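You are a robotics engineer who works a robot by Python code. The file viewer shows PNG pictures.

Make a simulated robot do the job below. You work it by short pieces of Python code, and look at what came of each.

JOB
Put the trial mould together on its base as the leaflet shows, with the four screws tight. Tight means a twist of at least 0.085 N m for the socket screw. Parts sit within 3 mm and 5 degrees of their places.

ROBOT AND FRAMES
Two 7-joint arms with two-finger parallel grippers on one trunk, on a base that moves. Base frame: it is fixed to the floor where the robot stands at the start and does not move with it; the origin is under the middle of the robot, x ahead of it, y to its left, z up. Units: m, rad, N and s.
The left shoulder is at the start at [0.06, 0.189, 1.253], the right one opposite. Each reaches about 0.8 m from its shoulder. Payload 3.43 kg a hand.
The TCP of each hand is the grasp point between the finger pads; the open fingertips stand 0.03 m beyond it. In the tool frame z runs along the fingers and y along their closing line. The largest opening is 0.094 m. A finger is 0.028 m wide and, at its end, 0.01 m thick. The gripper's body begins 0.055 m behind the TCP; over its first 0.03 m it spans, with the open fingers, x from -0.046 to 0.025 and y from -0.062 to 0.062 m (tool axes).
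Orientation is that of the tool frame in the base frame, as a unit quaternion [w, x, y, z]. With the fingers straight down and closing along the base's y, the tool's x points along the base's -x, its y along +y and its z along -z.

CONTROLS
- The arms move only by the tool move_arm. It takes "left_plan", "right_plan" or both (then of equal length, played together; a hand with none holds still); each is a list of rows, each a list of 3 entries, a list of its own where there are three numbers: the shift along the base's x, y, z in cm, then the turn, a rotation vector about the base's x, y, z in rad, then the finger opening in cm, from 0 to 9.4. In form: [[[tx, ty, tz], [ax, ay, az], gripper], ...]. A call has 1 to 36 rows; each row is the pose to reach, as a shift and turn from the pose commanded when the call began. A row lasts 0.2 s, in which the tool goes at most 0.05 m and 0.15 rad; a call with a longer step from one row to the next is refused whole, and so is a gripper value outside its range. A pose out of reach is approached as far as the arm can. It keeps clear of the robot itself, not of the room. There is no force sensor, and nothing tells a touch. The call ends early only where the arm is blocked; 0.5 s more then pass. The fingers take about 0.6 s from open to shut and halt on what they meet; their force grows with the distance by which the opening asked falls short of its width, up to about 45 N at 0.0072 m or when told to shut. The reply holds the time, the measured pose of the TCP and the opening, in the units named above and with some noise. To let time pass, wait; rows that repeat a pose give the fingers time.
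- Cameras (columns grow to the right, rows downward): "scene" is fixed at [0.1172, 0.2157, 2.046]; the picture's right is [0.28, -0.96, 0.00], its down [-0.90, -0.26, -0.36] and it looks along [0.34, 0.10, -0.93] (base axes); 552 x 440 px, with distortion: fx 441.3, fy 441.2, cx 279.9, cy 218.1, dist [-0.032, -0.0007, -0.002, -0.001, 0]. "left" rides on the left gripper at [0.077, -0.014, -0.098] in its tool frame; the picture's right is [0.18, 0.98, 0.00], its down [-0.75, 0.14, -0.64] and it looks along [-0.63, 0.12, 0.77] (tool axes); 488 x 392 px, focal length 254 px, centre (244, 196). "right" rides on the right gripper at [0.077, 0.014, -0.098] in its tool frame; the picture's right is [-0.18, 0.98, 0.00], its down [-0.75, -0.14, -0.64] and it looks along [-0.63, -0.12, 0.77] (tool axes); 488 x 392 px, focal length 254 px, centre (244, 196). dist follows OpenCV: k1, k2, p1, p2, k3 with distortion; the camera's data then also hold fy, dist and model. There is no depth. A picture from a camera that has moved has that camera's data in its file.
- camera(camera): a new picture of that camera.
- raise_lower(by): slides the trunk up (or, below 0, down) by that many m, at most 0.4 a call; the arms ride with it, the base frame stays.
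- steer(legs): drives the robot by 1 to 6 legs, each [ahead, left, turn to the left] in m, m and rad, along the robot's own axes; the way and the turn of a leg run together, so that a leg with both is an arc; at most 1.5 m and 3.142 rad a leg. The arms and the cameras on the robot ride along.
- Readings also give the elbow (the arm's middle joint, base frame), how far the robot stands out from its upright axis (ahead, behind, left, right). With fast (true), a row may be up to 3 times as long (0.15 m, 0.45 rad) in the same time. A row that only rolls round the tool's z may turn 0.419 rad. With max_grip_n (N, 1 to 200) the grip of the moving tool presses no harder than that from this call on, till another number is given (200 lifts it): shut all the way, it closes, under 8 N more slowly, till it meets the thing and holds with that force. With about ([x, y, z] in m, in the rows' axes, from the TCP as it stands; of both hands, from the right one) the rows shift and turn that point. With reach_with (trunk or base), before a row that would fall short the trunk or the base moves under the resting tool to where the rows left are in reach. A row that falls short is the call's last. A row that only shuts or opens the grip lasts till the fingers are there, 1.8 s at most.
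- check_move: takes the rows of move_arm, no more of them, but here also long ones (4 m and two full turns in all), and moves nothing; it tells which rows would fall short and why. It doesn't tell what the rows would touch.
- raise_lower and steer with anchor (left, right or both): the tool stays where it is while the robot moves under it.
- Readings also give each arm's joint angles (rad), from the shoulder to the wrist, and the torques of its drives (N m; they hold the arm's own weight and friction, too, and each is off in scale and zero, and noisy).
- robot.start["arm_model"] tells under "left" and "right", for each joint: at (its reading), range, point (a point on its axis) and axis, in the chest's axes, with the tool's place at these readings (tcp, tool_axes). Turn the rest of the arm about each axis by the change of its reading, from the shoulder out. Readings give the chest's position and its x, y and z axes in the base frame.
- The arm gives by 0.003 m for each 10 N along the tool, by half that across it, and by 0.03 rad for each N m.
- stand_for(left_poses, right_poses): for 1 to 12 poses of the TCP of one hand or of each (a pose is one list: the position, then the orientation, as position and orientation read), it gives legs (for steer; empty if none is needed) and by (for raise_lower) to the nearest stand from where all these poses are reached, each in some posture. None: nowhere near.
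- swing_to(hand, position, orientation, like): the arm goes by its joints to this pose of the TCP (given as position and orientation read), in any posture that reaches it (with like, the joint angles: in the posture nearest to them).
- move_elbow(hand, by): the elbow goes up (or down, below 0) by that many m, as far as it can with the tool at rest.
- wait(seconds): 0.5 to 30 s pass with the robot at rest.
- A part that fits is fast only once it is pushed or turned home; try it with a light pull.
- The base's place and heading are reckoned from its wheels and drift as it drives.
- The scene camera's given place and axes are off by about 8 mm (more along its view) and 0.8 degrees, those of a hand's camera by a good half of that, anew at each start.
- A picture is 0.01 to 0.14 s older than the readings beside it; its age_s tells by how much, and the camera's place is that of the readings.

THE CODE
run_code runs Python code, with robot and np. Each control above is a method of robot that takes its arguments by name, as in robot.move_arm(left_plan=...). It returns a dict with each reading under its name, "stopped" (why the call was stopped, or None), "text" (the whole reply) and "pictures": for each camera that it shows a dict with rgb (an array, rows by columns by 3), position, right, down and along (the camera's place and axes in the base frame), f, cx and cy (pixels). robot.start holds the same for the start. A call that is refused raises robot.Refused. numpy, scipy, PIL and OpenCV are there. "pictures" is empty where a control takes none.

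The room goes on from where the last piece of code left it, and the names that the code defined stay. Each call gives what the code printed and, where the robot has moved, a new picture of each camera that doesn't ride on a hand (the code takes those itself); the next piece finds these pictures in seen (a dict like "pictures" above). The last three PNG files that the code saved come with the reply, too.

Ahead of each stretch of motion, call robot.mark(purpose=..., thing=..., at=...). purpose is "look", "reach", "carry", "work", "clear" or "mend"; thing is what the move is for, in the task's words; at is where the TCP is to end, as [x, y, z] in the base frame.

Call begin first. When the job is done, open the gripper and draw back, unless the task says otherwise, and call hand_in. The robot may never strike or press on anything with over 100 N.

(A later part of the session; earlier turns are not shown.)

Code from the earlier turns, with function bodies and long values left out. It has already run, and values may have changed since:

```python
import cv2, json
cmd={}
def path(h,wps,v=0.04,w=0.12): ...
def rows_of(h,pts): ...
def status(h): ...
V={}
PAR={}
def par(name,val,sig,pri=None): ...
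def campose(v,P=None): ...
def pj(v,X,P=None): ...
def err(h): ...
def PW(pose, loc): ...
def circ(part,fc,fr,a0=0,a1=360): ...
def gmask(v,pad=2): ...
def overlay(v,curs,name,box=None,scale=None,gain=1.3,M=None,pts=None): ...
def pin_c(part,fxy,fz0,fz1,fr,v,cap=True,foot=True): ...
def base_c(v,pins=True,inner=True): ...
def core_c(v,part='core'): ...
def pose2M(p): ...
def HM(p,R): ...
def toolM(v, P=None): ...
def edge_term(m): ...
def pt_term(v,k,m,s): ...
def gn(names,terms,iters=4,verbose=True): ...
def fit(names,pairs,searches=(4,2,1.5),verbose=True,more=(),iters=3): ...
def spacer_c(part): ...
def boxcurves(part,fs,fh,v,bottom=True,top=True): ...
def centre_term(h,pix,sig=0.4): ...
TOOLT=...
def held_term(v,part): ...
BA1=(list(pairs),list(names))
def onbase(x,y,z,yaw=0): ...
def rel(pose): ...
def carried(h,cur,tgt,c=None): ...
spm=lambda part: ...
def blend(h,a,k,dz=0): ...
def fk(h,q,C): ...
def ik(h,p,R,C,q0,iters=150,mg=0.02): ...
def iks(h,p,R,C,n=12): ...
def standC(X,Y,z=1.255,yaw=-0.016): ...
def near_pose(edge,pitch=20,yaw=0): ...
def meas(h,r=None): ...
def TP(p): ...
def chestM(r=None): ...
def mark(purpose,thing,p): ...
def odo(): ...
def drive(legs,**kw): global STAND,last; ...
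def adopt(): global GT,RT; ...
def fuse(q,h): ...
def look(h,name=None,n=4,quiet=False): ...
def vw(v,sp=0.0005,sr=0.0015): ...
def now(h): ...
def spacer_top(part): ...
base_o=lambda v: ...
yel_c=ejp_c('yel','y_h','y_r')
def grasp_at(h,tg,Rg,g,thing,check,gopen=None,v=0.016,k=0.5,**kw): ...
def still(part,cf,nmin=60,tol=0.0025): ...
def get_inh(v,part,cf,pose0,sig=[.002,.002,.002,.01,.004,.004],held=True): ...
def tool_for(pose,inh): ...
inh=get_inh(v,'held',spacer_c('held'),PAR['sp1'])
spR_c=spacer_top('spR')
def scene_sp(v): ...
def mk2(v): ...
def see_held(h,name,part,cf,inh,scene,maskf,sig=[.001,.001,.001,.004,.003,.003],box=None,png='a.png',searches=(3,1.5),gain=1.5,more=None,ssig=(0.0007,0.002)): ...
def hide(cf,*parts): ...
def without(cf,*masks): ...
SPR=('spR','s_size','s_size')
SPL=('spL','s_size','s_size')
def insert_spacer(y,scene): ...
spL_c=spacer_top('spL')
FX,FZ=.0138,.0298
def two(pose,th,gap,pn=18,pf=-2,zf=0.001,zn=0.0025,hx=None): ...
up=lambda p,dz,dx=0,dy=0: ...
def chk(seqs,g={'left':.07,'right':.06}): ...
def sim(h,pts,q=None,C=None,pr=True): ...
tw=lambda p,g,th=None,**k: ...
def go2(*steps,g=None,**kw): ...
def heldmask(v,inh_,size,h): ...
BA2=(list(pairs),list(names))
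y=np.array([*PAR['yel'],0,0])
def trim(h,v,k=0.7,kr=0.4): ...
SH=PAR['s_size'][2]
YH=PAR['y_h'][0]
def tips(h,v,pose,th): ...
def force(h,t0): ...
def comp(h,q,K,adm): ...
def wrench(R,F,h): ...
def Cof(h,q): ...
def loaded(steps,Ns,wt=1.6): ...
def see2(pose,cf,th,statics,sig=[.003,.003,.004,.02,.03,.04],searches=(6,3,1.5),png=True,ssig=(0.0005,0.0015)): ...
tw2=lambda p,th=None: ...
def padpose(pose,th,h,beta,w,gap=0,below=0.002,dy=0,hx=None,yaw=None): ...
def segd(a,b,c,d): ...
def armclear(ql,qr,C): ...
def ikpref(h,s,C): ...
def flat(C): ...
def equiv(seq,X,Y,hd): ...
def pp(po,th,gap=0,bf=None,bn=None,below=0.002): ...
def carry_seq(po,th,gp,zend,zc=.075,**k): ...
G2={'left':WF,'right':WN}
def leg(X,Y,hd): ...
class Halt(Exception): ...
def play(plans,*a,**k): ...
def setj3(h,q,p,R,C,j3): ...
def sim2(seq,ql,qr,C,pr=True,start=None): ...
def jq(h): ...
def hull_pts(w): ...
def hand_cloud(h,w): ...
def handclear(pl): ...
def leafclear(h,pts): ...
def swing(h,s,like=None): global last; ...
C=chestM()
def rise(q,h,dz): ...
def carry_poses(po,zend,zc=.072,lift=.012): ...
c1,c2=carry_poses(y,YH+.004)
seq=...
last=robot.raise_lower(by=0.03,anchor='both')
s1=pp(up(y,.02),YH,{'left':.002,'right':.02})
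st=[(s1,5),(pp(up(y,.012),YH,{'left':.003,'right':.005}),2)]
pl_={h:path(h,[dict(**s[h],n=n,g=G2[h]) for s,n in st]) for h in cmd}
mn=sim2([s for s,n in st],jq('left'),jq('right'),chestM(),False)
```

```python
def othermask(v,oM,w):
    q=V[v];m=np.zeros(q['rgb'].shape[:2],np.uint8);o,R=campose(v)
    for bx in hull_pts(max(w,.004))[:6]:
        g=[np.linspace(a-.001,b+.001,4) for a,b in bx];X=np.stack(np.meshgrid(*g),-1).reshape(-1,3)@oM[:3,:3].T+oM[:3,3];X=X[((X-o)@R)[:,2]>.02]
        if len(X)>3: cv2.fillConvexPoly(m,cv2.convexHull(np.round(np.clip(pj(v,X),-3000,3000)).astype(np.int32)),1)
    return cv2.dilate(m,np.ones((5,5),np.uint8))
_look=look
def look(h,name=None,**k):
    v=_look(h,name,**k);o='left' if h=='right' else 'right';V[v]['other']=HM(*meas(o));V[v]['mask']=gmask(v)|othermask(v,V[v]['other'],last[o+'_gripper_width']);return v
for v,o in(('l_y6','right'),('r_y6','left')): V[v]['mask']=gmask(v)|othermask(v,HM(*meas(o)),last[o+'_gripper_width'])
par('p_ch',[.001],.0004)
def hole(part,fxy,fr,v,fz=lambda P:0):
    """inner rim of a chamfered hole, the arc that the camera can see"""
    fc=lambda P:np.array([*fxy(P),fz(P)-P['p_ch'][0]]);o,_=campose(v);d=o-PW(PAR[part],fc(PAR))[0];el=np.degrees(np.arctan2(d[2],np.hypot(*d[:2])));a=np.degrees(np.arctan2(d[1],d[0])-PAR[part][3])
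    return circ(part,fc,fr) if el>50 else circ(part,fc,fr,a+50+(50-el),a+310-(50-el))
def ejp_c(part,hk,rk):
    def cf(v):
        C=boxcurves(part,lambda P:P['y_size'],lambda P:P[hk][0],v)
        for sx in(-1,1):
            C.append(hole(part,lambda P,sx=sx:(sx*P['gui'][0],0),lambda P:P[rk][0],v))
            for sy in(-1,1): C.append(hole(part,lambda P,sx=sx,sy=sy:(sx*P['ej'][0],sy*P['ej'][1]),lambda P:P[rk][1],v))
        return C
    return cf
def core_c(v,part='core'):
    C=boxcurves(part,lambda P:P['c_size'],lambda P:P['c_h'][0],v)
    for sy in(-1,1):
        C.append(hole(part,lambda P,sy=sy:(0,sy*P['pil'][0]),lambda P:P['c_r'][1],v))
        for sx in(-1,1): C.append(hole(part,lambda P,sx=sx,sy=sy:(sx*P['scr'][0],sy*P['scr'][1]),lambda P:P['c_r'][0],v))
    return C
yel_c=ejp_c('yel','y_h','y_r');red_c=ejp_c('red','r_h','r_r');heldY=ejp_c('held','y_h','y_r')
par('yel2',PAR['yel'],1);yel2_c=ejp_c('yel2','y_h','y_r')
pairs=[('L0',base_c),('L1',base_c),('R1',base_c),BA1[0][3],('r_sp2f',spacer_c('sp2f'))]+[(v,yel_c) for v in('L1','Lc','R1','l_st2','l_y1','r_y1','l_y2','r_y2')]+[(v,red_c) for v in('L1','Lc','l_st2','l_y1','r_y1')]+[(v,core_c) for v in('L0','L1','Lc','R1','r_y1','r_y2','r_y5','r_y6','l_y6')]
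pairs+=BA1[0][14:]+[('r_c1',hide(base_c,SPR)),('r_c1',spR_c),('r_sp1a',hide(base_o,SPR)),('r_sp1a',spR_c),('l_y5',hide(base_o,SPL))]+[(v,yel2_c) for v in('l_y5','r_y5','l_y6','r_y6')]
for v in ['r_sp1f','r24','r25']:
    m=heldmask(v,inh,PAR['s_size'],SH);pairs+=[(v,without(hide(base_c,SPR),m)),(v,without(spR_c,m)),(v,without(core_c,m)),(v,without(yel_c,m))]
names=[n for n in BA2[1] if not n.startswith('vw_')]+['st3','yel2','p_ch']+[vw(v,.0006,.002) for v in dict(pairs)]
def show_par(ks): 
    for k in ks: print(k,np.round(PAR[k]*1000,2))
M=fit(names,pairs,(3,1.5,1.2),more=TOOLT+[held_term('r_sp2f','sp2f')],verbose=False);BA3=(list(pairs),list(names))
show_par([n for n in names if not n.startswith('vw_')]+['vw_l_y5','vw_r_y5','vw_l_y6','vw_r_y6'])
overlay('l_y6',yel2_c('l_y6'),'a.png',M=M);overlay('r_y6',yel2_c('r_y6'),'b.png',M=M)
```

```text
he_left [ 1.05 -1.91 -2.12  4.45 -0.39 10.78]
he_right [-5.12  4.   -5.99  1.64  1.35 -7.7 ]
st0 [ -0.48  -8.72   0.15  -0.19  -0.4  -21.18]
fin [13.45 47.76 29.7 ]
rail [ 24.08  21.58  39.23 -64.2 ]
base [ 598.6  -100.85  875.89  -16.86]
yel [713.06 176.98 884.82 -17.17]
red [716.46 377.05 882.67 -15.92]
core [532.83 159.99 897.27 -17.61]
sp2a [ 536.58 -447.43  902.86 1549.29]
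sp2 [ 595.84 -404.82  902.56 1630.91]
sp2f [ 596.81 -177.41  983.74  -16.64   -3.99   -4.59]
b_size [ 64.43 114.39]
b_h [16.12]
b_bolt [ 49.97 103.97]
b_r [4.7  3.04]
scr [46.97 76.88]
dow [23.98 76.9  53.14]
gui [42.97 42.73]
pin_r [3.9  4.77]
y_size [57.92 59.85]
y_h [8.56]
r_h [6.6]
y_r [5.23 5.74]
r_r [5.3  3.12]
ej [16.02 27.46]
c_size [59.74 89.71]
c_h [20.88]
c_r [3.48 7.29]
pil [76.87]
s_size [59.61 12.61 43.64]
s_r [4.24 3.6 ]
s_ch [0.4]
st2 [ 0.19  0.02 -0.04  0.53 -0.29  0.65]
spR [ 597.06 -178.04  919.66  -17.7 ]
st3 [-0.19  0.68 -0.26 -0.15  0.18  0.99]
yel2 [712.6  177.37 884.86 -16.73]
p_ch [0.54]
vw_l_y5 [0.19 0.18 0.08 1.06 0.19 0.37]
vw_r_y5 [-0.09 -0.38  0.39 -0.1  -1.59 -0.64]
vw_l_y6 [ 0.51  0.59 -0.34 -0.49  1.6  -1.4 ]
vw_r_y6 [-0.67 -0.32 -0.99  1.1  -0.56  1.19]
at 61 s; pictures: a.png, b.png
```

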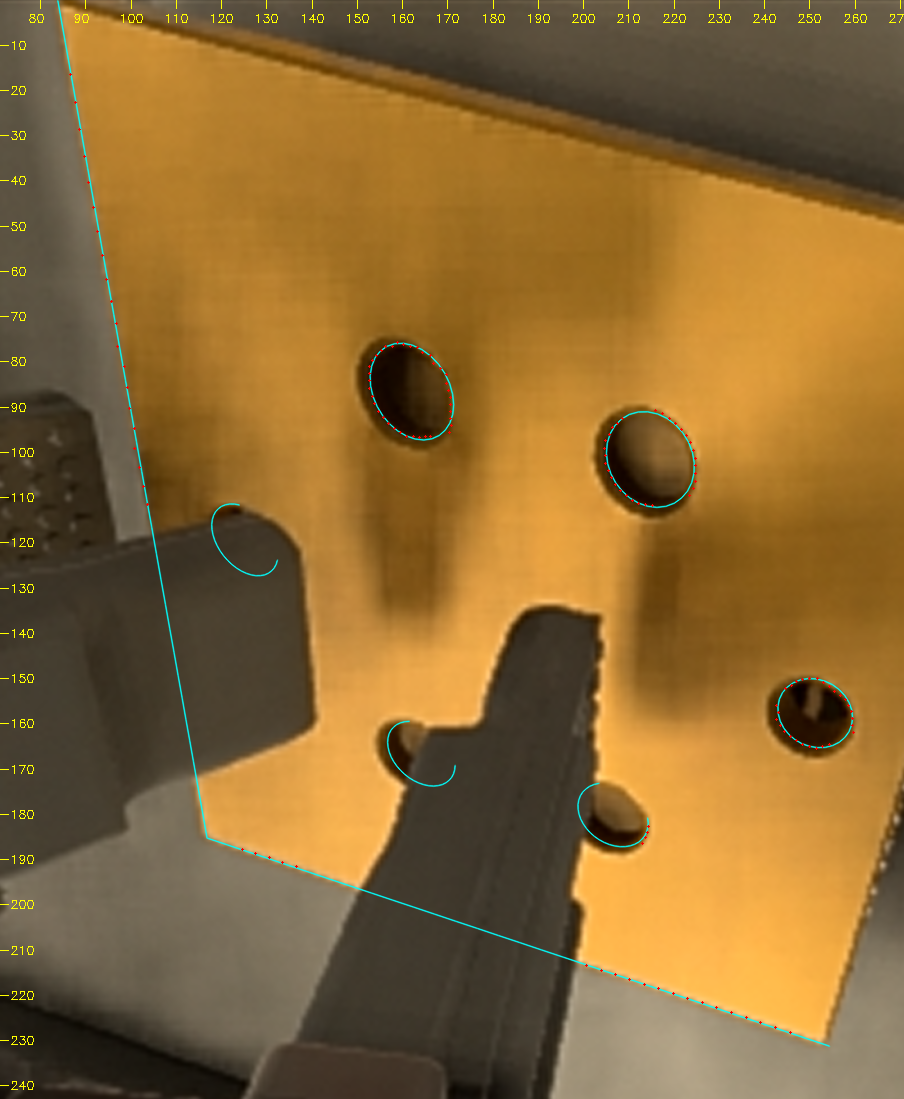

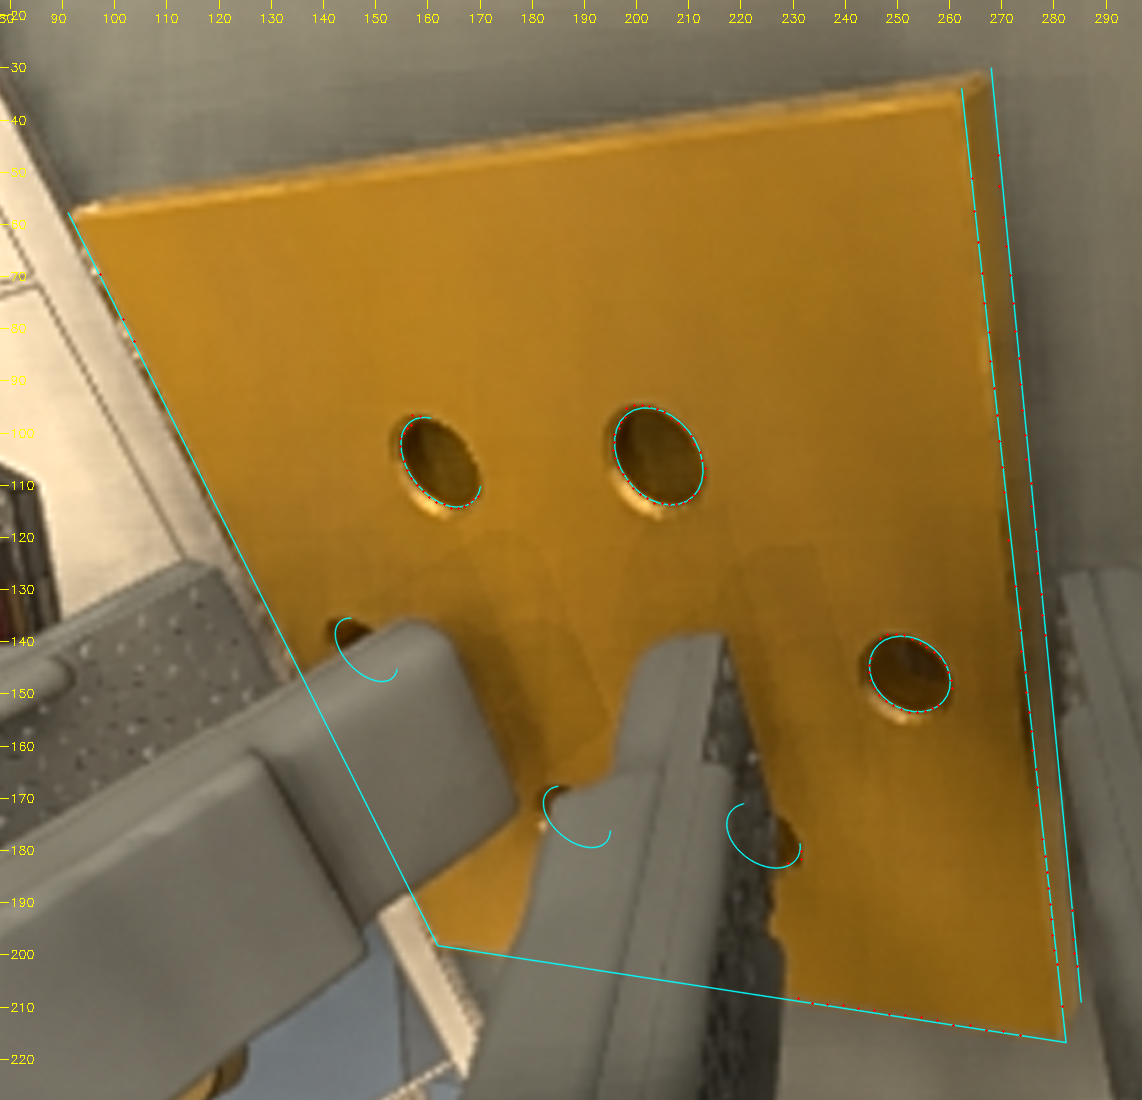

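```python
adopt();y=np.array([*PAR['yel2'],0,0]);YH=PAR['y_h'][0];RH=PAR['r_h'][0];SH=PAR['s_size'][2]
trim('left','l_y6');trim('right','r_y6')
def wrench(R,F,h):
    s=1 if h=='left' else -1;r=R@np.array([0,np.sign(R[0,1])*s*G2[h]/2,FZ-.002]);return np.r_[F,np.cross(r,F)]
def tips(h,v,pose,th):
    A=np.linalg.inv(pose2M(pose))@toolM(v);w=V[v]['w']/2;s=1 if h=='left' else -1;sy=np.sign(A[0,1])*s
    X=np.array([[-FX,sy*w,FZ,1],[FX,sy*w,FZ,1],[0,-sy*w,FZ,1]])@A.T;d=A[:3,2];e=X[:2,:3].mean(0);e=e+d*(-th-e[2])/d[2]
    return 'gap %.1f y %.1f tips below underside %.1f %.1f free finger over top %.1f'%(1000*(s*e[0]-PAR['y_size'][0]),1000*e[1],-1000*(X[0,2]+th),-1000*(X[1,2]+th),1000*X[2,2])
mark('reach','yellow plate',pp(y,YH)['left']['p'])
go2((pp(up(y,.004),YH,.003),1),(pp(y,YH,.0015),1))
vl,vr=see2(y,heldY,YH,[core_c],sig=[.0005,.0005,.0003,.004,.002,.002],searches=(3,1.5),png=False);T0={h:last[h+'_joint torques'] for h in cmd}
```

```text
t 61.8 left p=[0.7582 0.1767 0.9094] err_mm=[0.2 0.  0.2] rot_mrad=[-2.  1.  2.] w=0.045
t 61.8 right p=[0.6604 0.1791 0.9091] err_mm=[0.9 0.9 0.4] rot_mrad=[-0.  4.  4.] w=0.036
l43 tool [0.7581 0.1762 0.9102] err_mm [ 0.11 -0.41  1.07] rot_mrad [-2.6  1.   2.1]
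r44 tool [0.6598 0.1792 0.9082] err_mm [ 0.28  0.89 -0.46] rot_mrad [-0.3  4.9  3.7]
  plate [712.7 177.6 885.3 -16.2  -0.1   0.5] on base [109.38 280.37   9.41   0.65  -0.06   0.53]
  tips gap 1.1 y -0.5 tips below underside 1.6 1.7 free finger over top 2.2 gap 1.5 y 0.3 tips below underside 2.5 2.5 free finger over top 2.3
  corr [-0.1  0.3 -0.4 -0.6  1.2 -0.7] [ 0.3 -0.6  0.3  1.4  0.2  1.6] res 0.2
at 62 s; pictures: scene
```

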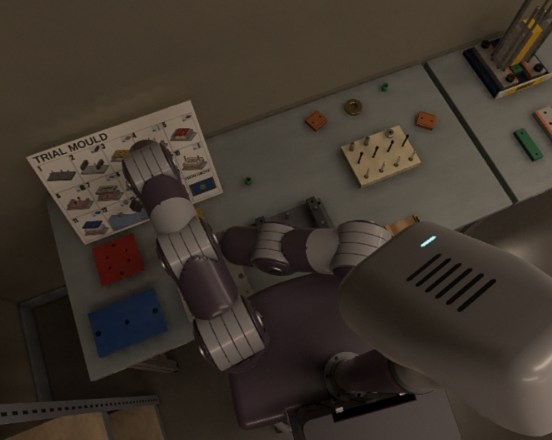

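```python
trim('left',vl,.5);trim('right',vr,.5)
NSQ=12
pq=lambda po,th=None:pp(po,th or YH,-.0004)
st=loaded([pq(y),pq(up(y,.008))],[NSQ,NSQ])
mark('carry','yellow plate',pp(onbase(0,0,YH),YH)['left']['p'])
go2((st[0],2),(st[1],2))
vl,vr=see2(up(y,.007),heldY,YH,[core_c]);print({h:force(h,T0[h]) for h in cmd},jq('left'),jq('right'))
```

```text
t 63.0 left p=[0.7566 0.1764 0.9149] err_mm=[ 5.8 -0.1 -0.9] rot_mrad=[  4. -18.   1.] w=0.0464
t 63.0 right p=[0.6618 0.1788 0.9164] err_mm=[-3.7 -0.1 -2.7] rot_mrad=[ 0. 13. -1.] w=0.0367
l45 tool [0.7565 0.1762 0.9155] err_mm [ 5.74 -0.31 -0.22] rot_mrad [  3.6 -17.8   0.6]
r46 tool [0.6613 0.1784 0.9156] err_mm [-4.22 -0.47 -3.52] rot_mrad [ 0.7 12.7 -2. ]
  plate [712.  177.3 892.4 -14.2  -7.8   2.9] on base [108.66 280.06  16.52   2.69  -7.88   2.73]
  tips gap 0.8 y -0.2 tips below underside 2.6 2.3 free finger over top 1.8 gap 0.3 y 0.5 tips below underside 2.7 3.1 free finger over top 2.3
  corr [-0.4  0.3  0.7 -1.2  0.4 -0.9] [-0.4 -0.3 -0.1  0.8  0.9  0.4] res 0.24
{'left': array([-11.4,   1.3,   1.9]), 'right': array([11.6, -2. ,  1.3])} [ 0.248  1.304 -0.049  1.435 -0.042  0.731 -1.627] [-1.11   1.166  0.654  0.531 -0.543  0.625 -0.194]
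at 63 s; pictures: scene, a.png, b.png
```

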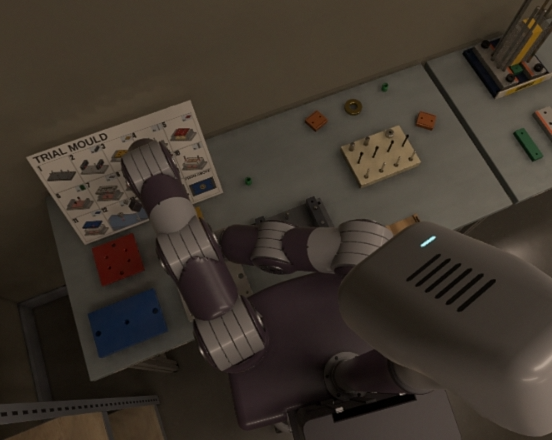

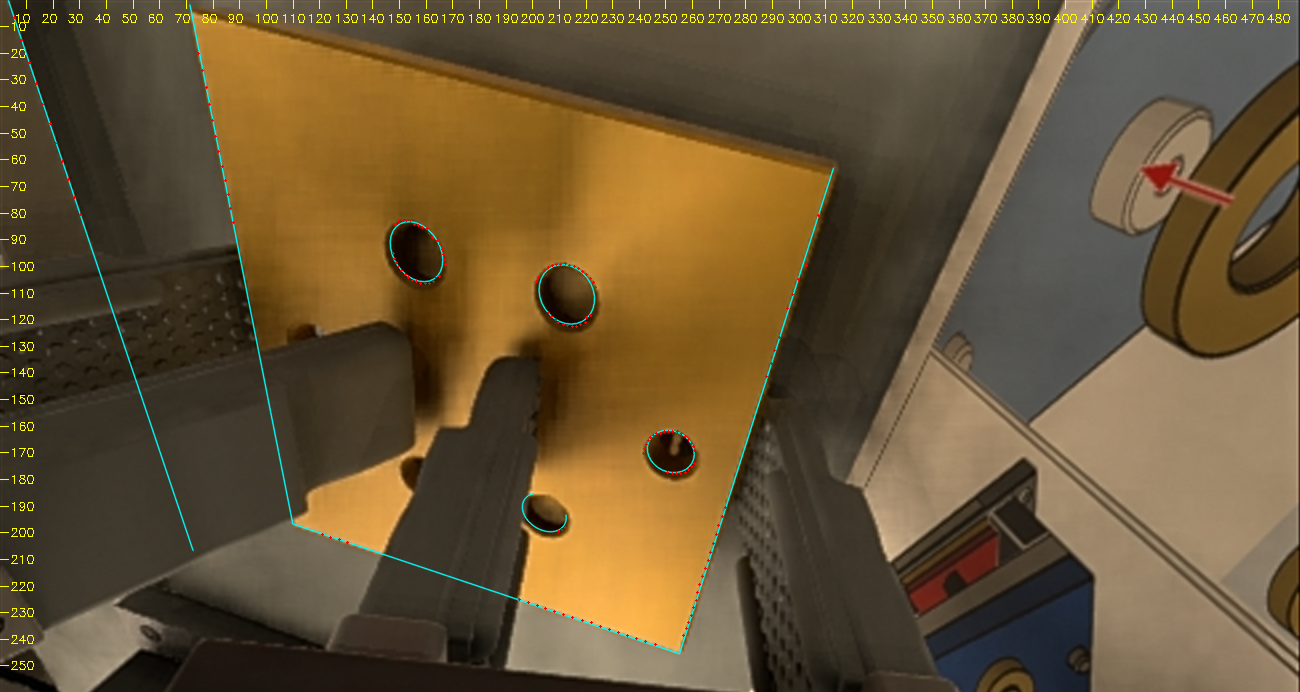

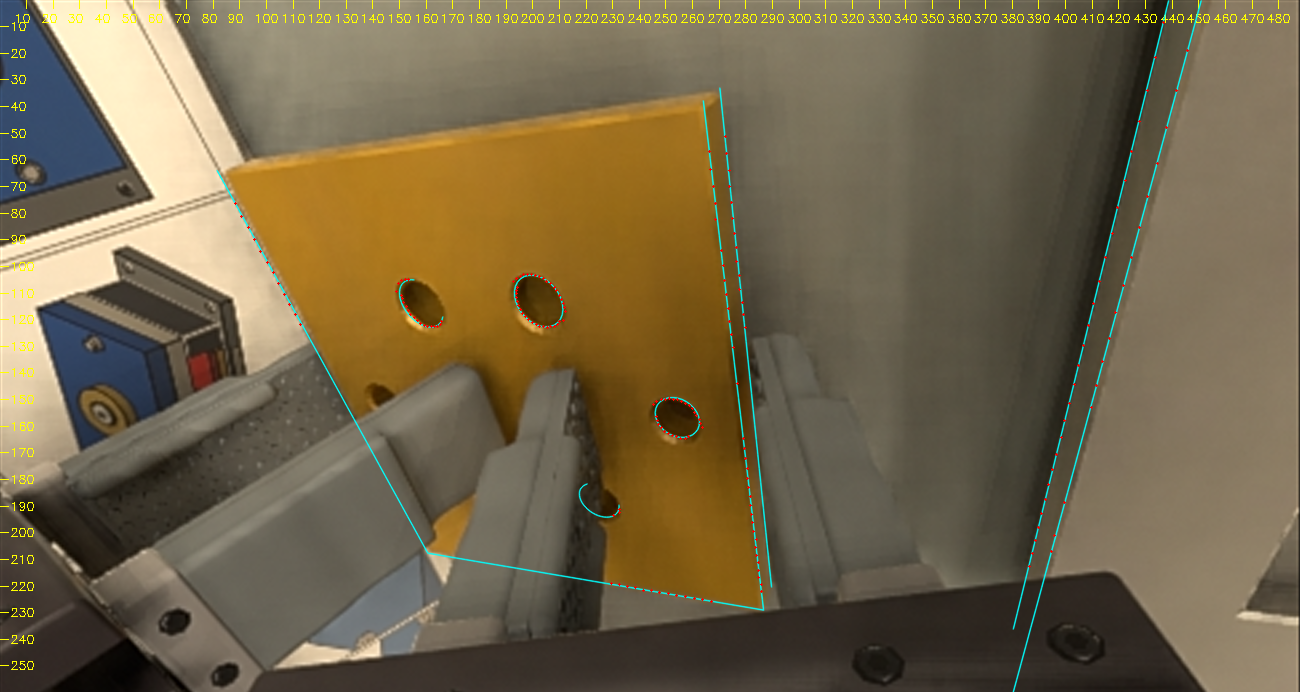

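```python
def carry_at(po,s,zc=.072,lift=.010):
    a=up(po,lift);b=onbase(0,0,zc);q=a*(1-s)+b*s;k=np.clip((.165-q[1])/(.165-.065),0,1);k=k*k*(3-2*k)*.5+k*.5;q[2]=a[2]+(b[2]-a[2])*k;return q
def carry2(poses,th,N=None,**kw):
    st=loaded([pq(q,th) for q in poses],[N or NSQ]*len(poses));mn=sim2(st,jq('left'),jq('right'),chestM(),False)
    t=robot.check_move(**{h+'_plan':rows_of(h,[(s[h]['p'],s[h]['R'],G2[h]) for s in st]) for h in cmd})['text'];print('clear',round(mn,3),t)
    if mn<.108 or 'every row' not in t: raise Halt('check')
    return go2(*[(s,1) for s in st],**kw)
ss=[.015,.05,.10,.16,.22,.28,.34,.39,.42,.43]
carry2([carry_at(y,s) for s in ss],YH)
vl,vr=see2(carry_at(y,.43),heldY,YH,[hide(base_o,SPL,SPR),spL_c,core_c]);print(jq('left'),jq('right'))
```

```text
clear 0.116 every row is in reach
t 65.4 left p=[0.7066 0.0566 0.9718] err_mm=[ 4.6 -0.9  0.7] rot_mrad=[ -3. -20.   5.] w=0.0467
t 65.4 right p=[0.6125 0.0587 0.9722] err_mm=[-3.3 -0.9 -1.6] rot_mrad=[ 3. 13.  1.] w=0.037
l47 tool [0.7069 0.0568 0.9719] err_mm [ 4.91 -0.69  0.73] rot_mrad [ -4.3 -19.5   5.1]
r48 tool [0.6123 0.059  0.9719] err_mm [-3.51 -0.52 -1.83] rot_mrad [ 4.1 13.2  0.4]
  plate [663.8  57.8 948.7  -7.6   4.1  12.4] on base [ 62.54 159.76  72.79   9.3    3.86  12.5 ]
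  tips gap 0.1 y 0.0 tips below underside 2.1 2.3 free finger over top 1.6 gap 0.5 y 0.1 tips below underside 2.7 2.7 free finger over top 3.0
  corr [ 0.1  1.   0.4 -0.9  1.1  0.1] [ 0.  -1.   0.8 -0.4 -0.8 -0.1] res 0.18
[-0.024  1.047  0.021  1.709  0.086  0.641 -1.461] [-1.03   0.414  1.253  0.951 -0.848  0.387  0.079]
at 65 s; pictures: scene, a.png, b.png
```

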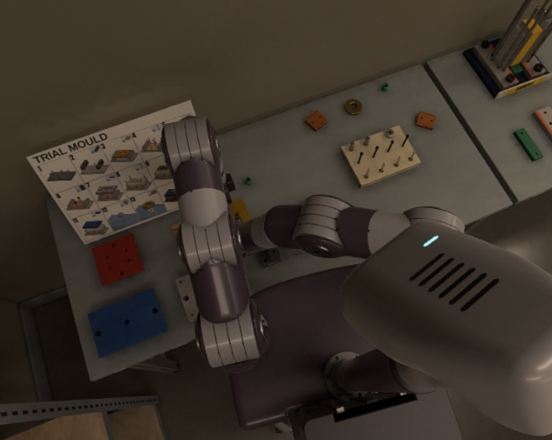

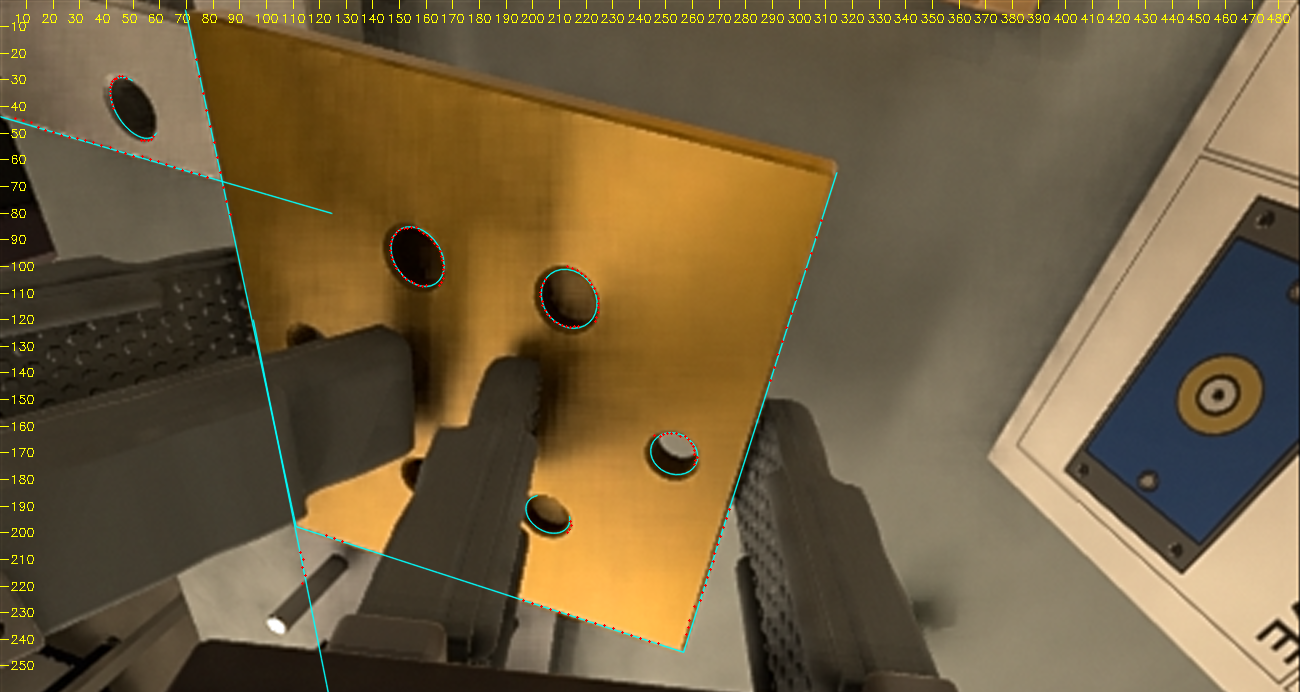

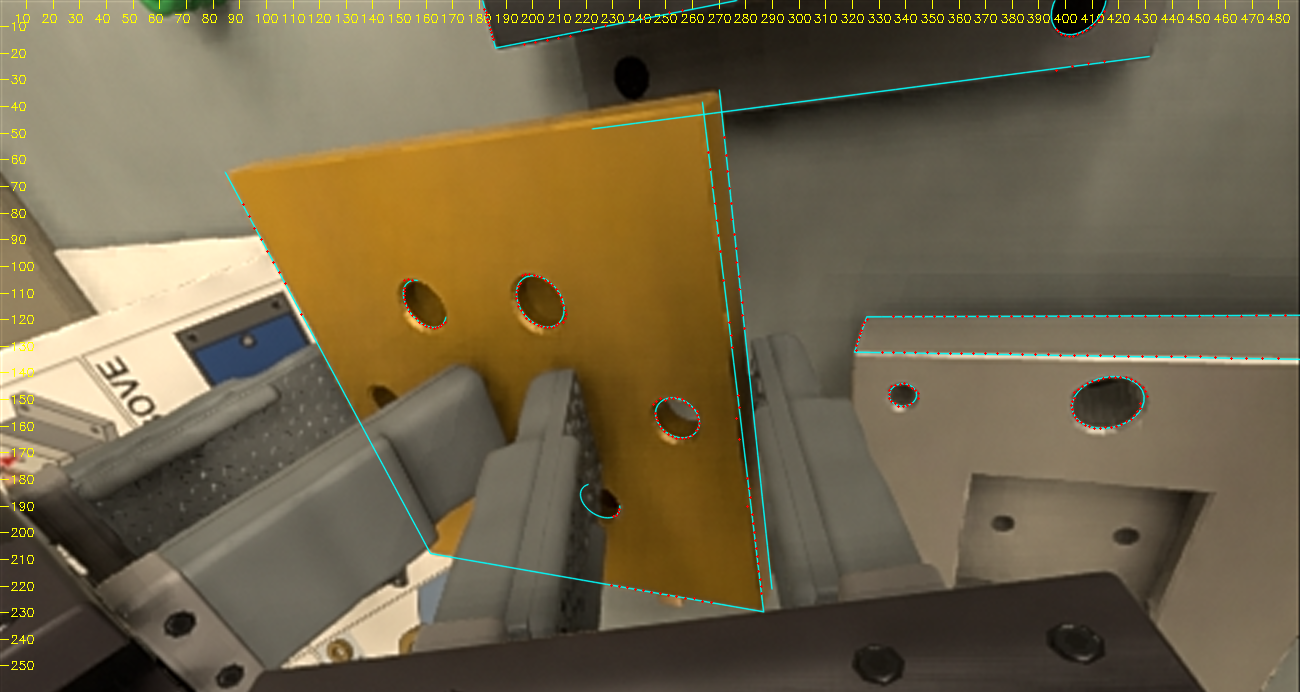

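```python
ss=[.445,.48,.53,.59,.65,.71,.76,.81,.85,.89,.925,.955,.98]
poses=[carry_at(y,s) for s in ss]+[onbase(0,0,.068),onbase(0,0,.062),onbase(0,0,.058)]
carry2(poses,YH)
def dowtips(v):
    C=[]
    for sx in(-1,1):
        for sy in(-1,1): C+=pin_c('base',lambda P,sx=sx,sy=sy:(sx*P['dow'][0],sy*P['dow'][1]),lambda P:P['s_size'][2]+.001,lambda P:P['dow'][2],lambda P:P['pin_r'][0],v,foot=False)
    return C
MOULD=[hide(base_o,SPL,SPR),spL_c,spR_c,dowtips]
vl,vr=see2(onbase(0,0,.058),heldY,YH,MOULD,searches=(5,3,1.5));print(jq('left'),jq('right'))
```

```text
clear 0.131 every row is in reach
t 68.9 left p=[ 0.6419 -0.1029  0.9563] err_mm=[ 4.4 -2.4 -0.9] rot_mrad=[ -1. -17.   2.] w=0.0461
t 68.9 right p=[ 0.5484 -0.1     0.9574] err_mm=[-3.9 -1.1 -2.6] rot_mrad=[-2. 21. -3.] w=0.0368
l49 tool [ 0.6421 -0.1023  0.9563] err_mm [ 4.55 -1.85 -0.91] rot_mrad [ -0.1 -17.1   0.3]
r50 tool [ 0.5482 -0.0997  0.9574] err_mm [-4.09 -0.82 -2.53] rot_mrad [-3.  21.4 -3.3]
  plate [ 599.4 -102.   934.1  -12.9    2.7   21. ] on base [ 0.87 -1.14 58.22  4.    2.32 21.  ]
  tips gap -0.2 y 0.2 tips below underside 1.8 1.7 free finger over top 1.5 gap 0.2 y 0.2 tips below underside 3.3 3.3 free finger over top 2.5
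  corr [ 0.4  0.1  1.1 -2.   0.8  2.4] [ 0.3 -1.6  0.4  0.9 -1.   1.9] res 0.23
[-0.435  1.066  0.084  1.628  0.262  0.613 -1.213] [-0.792 -0.094  1.676  1.361 -2.028  0.251  1.077]
at 69 s; pictures: scene, a.png, b.png
```

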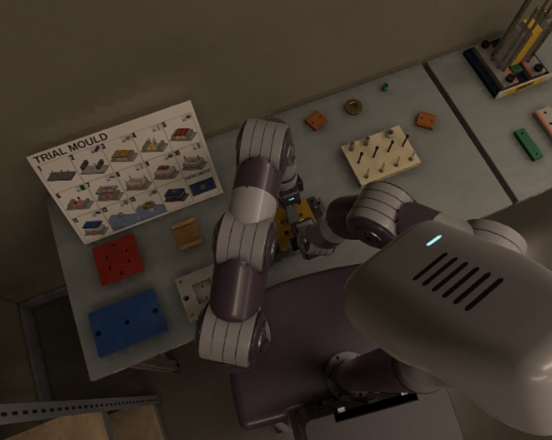

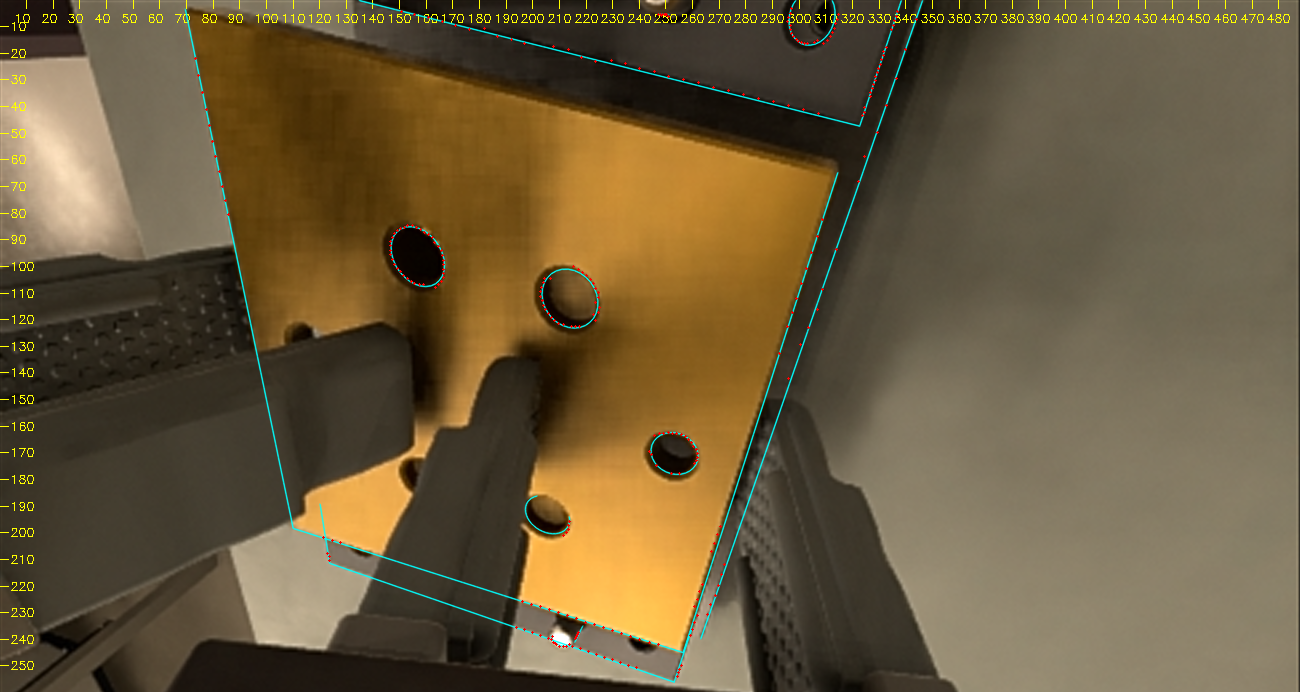

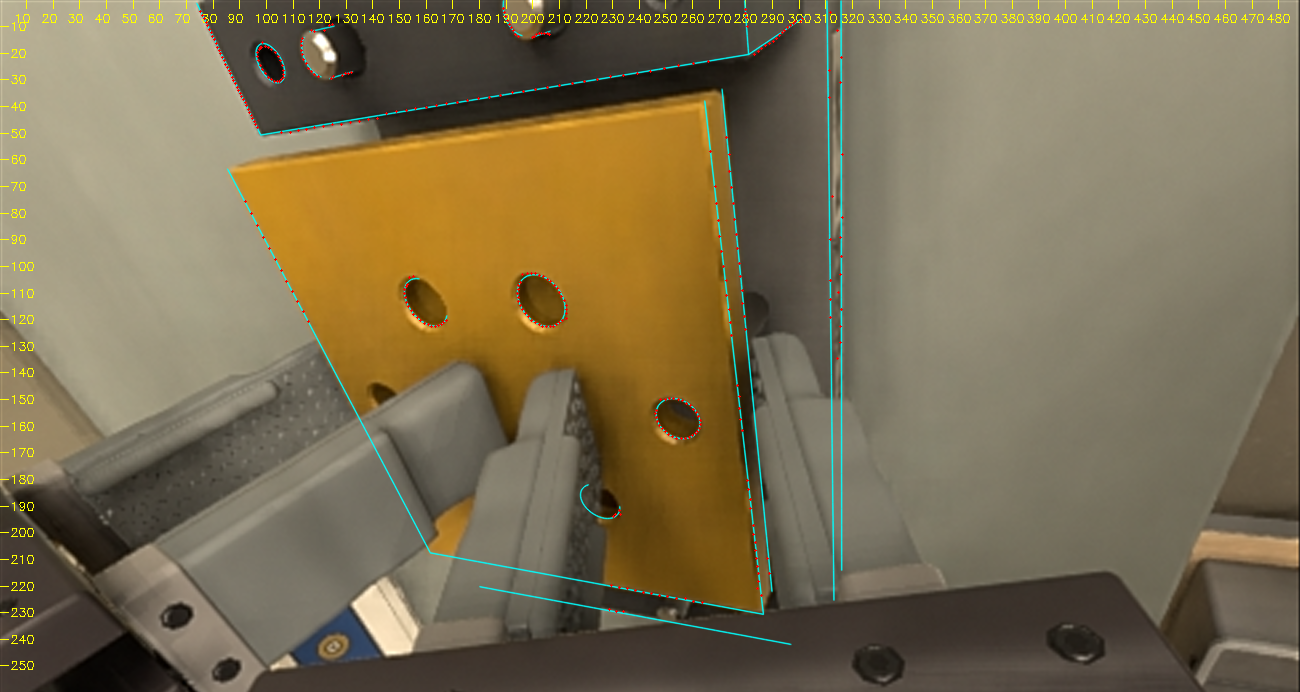

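```python
BIAS=np.zeros(6)
def updbias(want,k=(.8,.8,.7,.7,.3,.6)):
    global BIAS
    e=PAR['held']-want;BIAS=BIAS-np.array(k)*e;print('  bias',np.round(BIAS*1000,1))
updbias(onbase(0,0,.058))
z0=PAR['gui'][1]+YH
carry2([onbase(0,0,z)+BIAS for z in(z0+.003,z0+.001,z0-.002,z0-.005)],YH)
vl,vr=see2(onbase(0,0,z0-.005),heldY,YH,MOULD,searches=(5,3,1.5));print(jq('left'),jq('right'),last['left_joint torques'],last['right_joint torques'])
```

```text
bias [ -0.7   0.9  -0.2  -2.8  -0.8 -12.6]
clear 0.16 every row is in reach
t 69.9 left p=[ 0.6424 -0.1017  0.9475] err_mm=[ 5.9 -2.2  1.6] rot_mrad=[ -1. -12.   3.] w=0.046
t 69.9 right p=[ 0.5466 -0.1011  0.9455] err_mm=[-4.8 -3.5 -2. ] rot_mrad=[-0. 17. -2.] w=0.0371
l51 tool [ 0.6419 -0.1019  0.9474] err_mm [ 5.46 -2.42  1.46] rot_mrad [ -1.7 -12.    3.6]
r52 tool [ 0.5465 -0.1     0.9453] err_mm [-4.97 -2.41 -2.1 ] rot_mrad [-0.5 17.1 -2.4]
  plate [ 598.9 -101.2  922.8  -14.4    3.4   -5.6] on base [ 0.33 -0.3  46.94  2.47  3.48 -5.5 ]
  tips gap -0.1 y 0.1 tips below underside 1.7 1.7 free finger over top 2.3 gap 0.4 y 0.0 tips below underside 3.4 3.3 free finger over top 2.3
  corr [ 0.2  0.4  0.4 -0.9 -0.3 -0.2] [ 1.2 -0.5 -0.1 -0.2 -0.9  2.9] res 0.24
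[-0.436  1.082  0.105  1.614  0.267  0.585 -1.218] [-0.806  0.014  1.637  1.358 -2.231  0.304  1.3  ] [-2.14, -11.2, -4.01, 1.99, 0.53, 2.85, 0.09] [2.2, -10.51, -12.71, -7.41, -0.15, 3.49, 0.2]
at 70 s; pictures: scene, a.png, b.png
```

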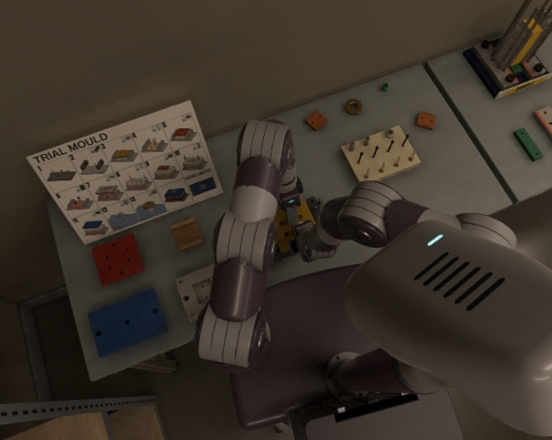

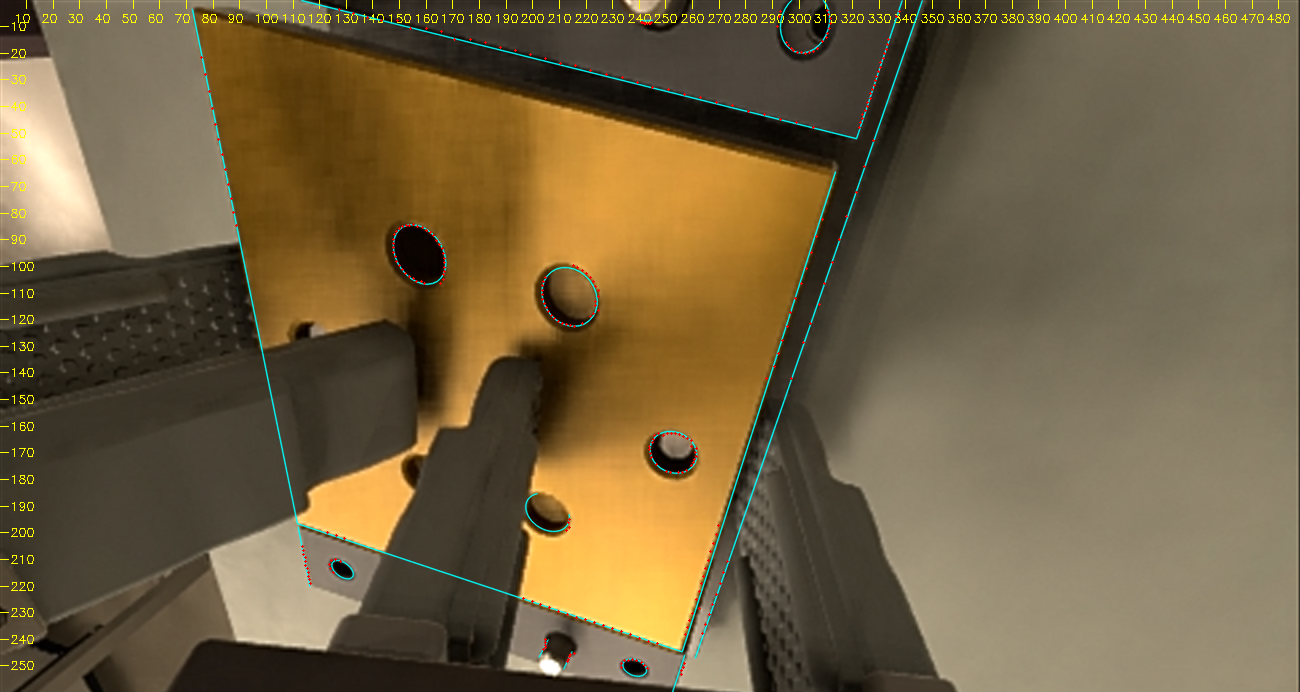

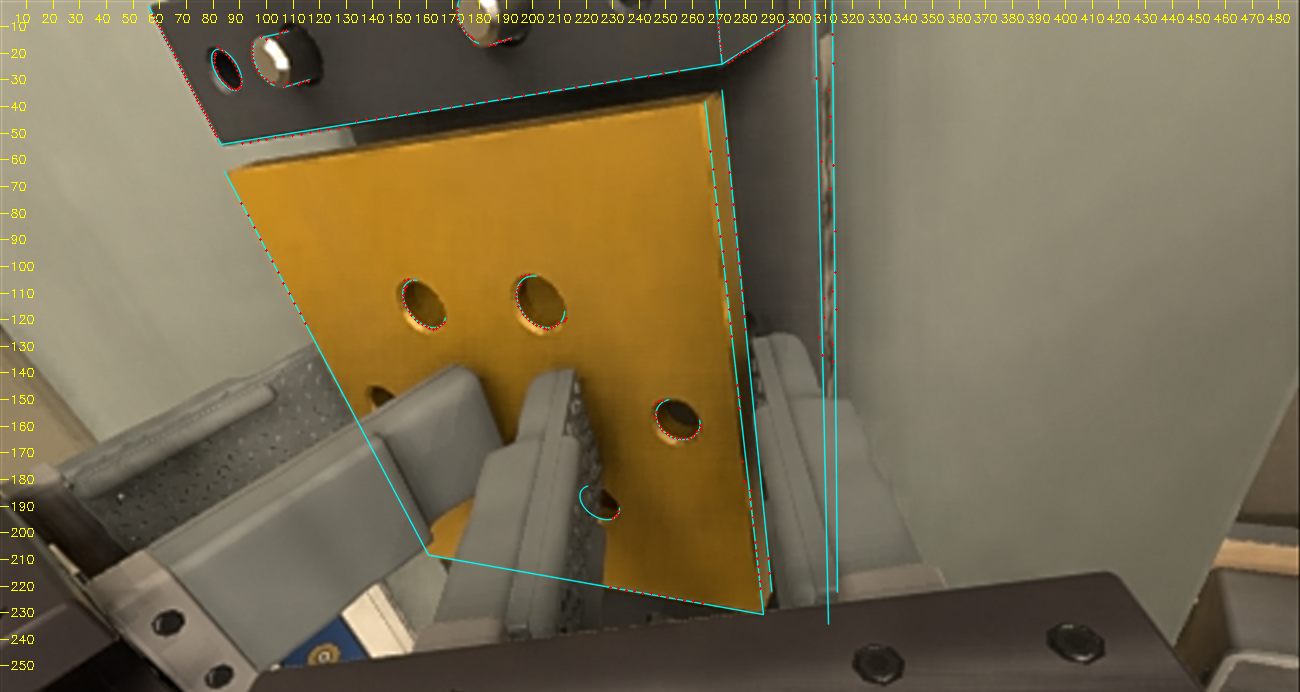

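```python
updbias(onbase(0,0,z0-.005),(.3,.3,.5,.3,0,.4))
zend=YH+.005
carry2([onbase(0,0,z)+BIAS for z in np.linspace(z0-.005,zend,7)[1:]],YH)
vl,vr=see2(onbase(0,0,zend),heldY,YH,MOULD,searches=(5,3,1.5));print(jq('left'),jq('right'),last['left_joint torques'],last['right_joint torques'])
```

```text
bias [ -0.8   1.   -0.5  -3.5  -0.8 -10.4]
clear 0.153 every row is in reach
t 71.5 left p=[ 0.6419 -0.1021  0.9135] err_mm=[ 5.7 -2.8  0.9] rot_mrad=[ -3. -17.   2.] w=0.0466
t 71.5 right p=[ 0.5466 -0.1015  0.9151] err_mm=[-5.2 -4.4  0.6] rot_mrad=[-3. 15. -4.] w=0.0363
l53 tool [ 0.6411 -0.1019  0.9137] err_mm [ 4.9  -2.57  1.06] rot_mrad [ -2.5 -18.    3.7]
r54 tool [ 0.5466 -0.1003  0.9142] err_mm [-5.21 -3.22 -0.29] rot_mrad [-2.9 15.1 -4. ]
  plate [ 598.4 -100.8  890.6  -19.3    4.5    8.7] on base [-0.18  0.01 14.72 -2.47  4.39  8.77]
  tips gap 0.1 y 0.3 tips below underside 1.7 1.7 free finger over top 1.7 gap 0.2 y -0.4 tips below underside 3.0 2.9 free finger over top 2.8
  corr [ 0.4  0.6  1.  -0.7  0.3 -1.4] [ 0.6 -0.1 -0.1  1.1  2.1  2.8] res 0.26
[-0.436  1.166  0.134  1.538  0.281  0.548 -1.237] [-0.81   0.23   1.574  1.297 -2.414  0.368  1.501] [-2.8, -10.23, -3.03, 3.11, 0.57, 3.21, 0.17] [2.04, -10.62, -11.28, -6.97, -0.19, 2.92, 0.17]
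at 72 s; pictures: scene, a.png, b.png
```

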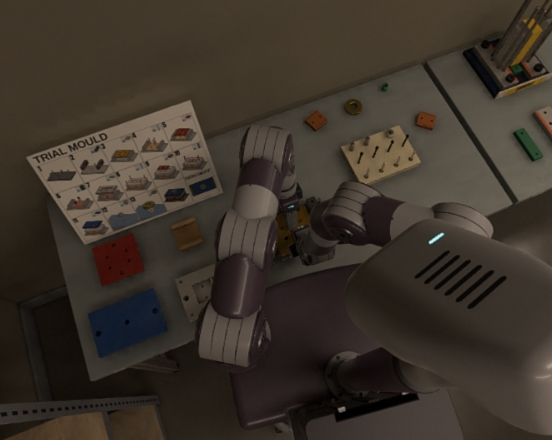

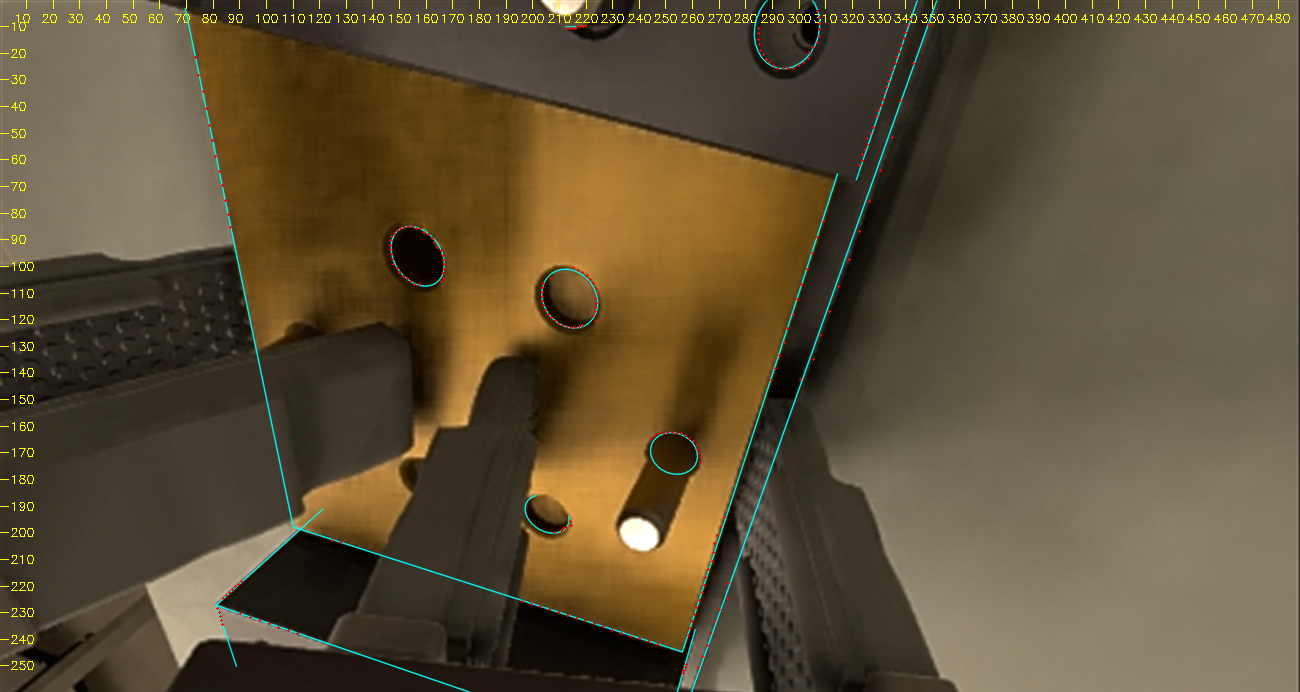

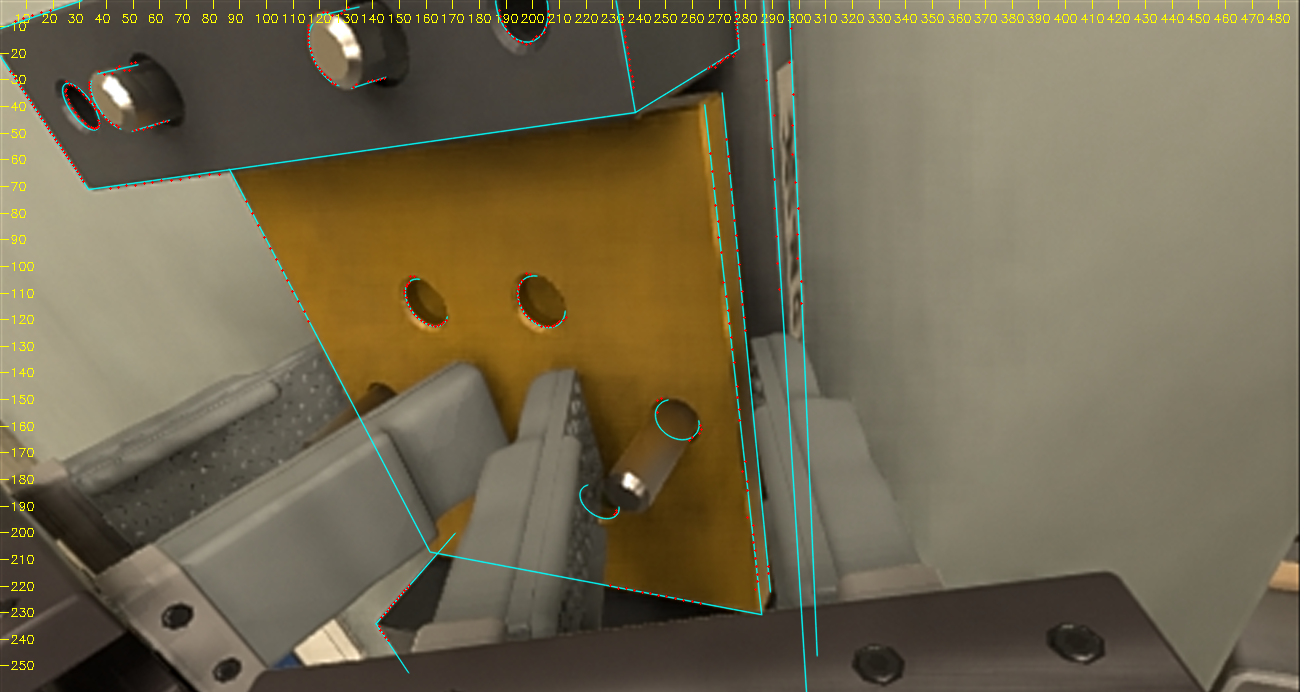

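```python
def letgo(z,th,rise=0.06):
    po=onbase(0,0,z)+BIAS
    st=loaded([pq(po,th),pq(po,th)],[6,2],wt=1.0)+[pp(po,th,.0008),pp(po,th,.0015)]
    go2(*[(s,1) for s in st])
    mark('clear','plate',pp(up(po,rise),th)['left']['p'])
    return po
po=letgo(zend-.001,YH)
vl,vr=see2(onbase(0,0,YH),heldY,YH,MOULD,searches=(5,3,1.5))
```

```text
t 73.3 left p=[ 0.6422 -0.1018  0.9137] err_mm=[-0.8 -1.1  1. ] rot_mrad=[ 6. -1.  1.] w=0.0448
t 73.3 right p=[ 0.5441 -0.0997  0.9138] err_mm=[-0.4 -1.   2.5] rot_mrad=[ 2. -3. -2.] w=0.0355
l55 tool [ 0.6423 -0.1016  0.9131] err_mm [-0.71 -0.81  0.42] rot_mrad [ 5.  -0.9  1.3]
r56 tool [ 0.5443 -0.0993  0.9139] err_mm [-0.2  -0.61  2.65] rot_mrad [ 1.5 -2.9 -1.5]
  plate [ 598.4 -100.9  885.2  -17.5   -2.9    3.8] on base [-0.23 -0.03  9.36 -0.68 -2.97  3.73]
  tips gap -0.2 y 0.6 tips below underside -2.0 -2.2 free finger over top 5.2 gap -0.5 y -0.1 tips below underside -2.2 -2.1 free finger over top 7.4
  corr [ 0.5  0.5  0.  -1.  -0.4  1.4] [ 0.9 -0.9 -0.4  0.4  1.9  1.6] res 0.22
at 73 s; pictures: scene, a.png, b.png
```

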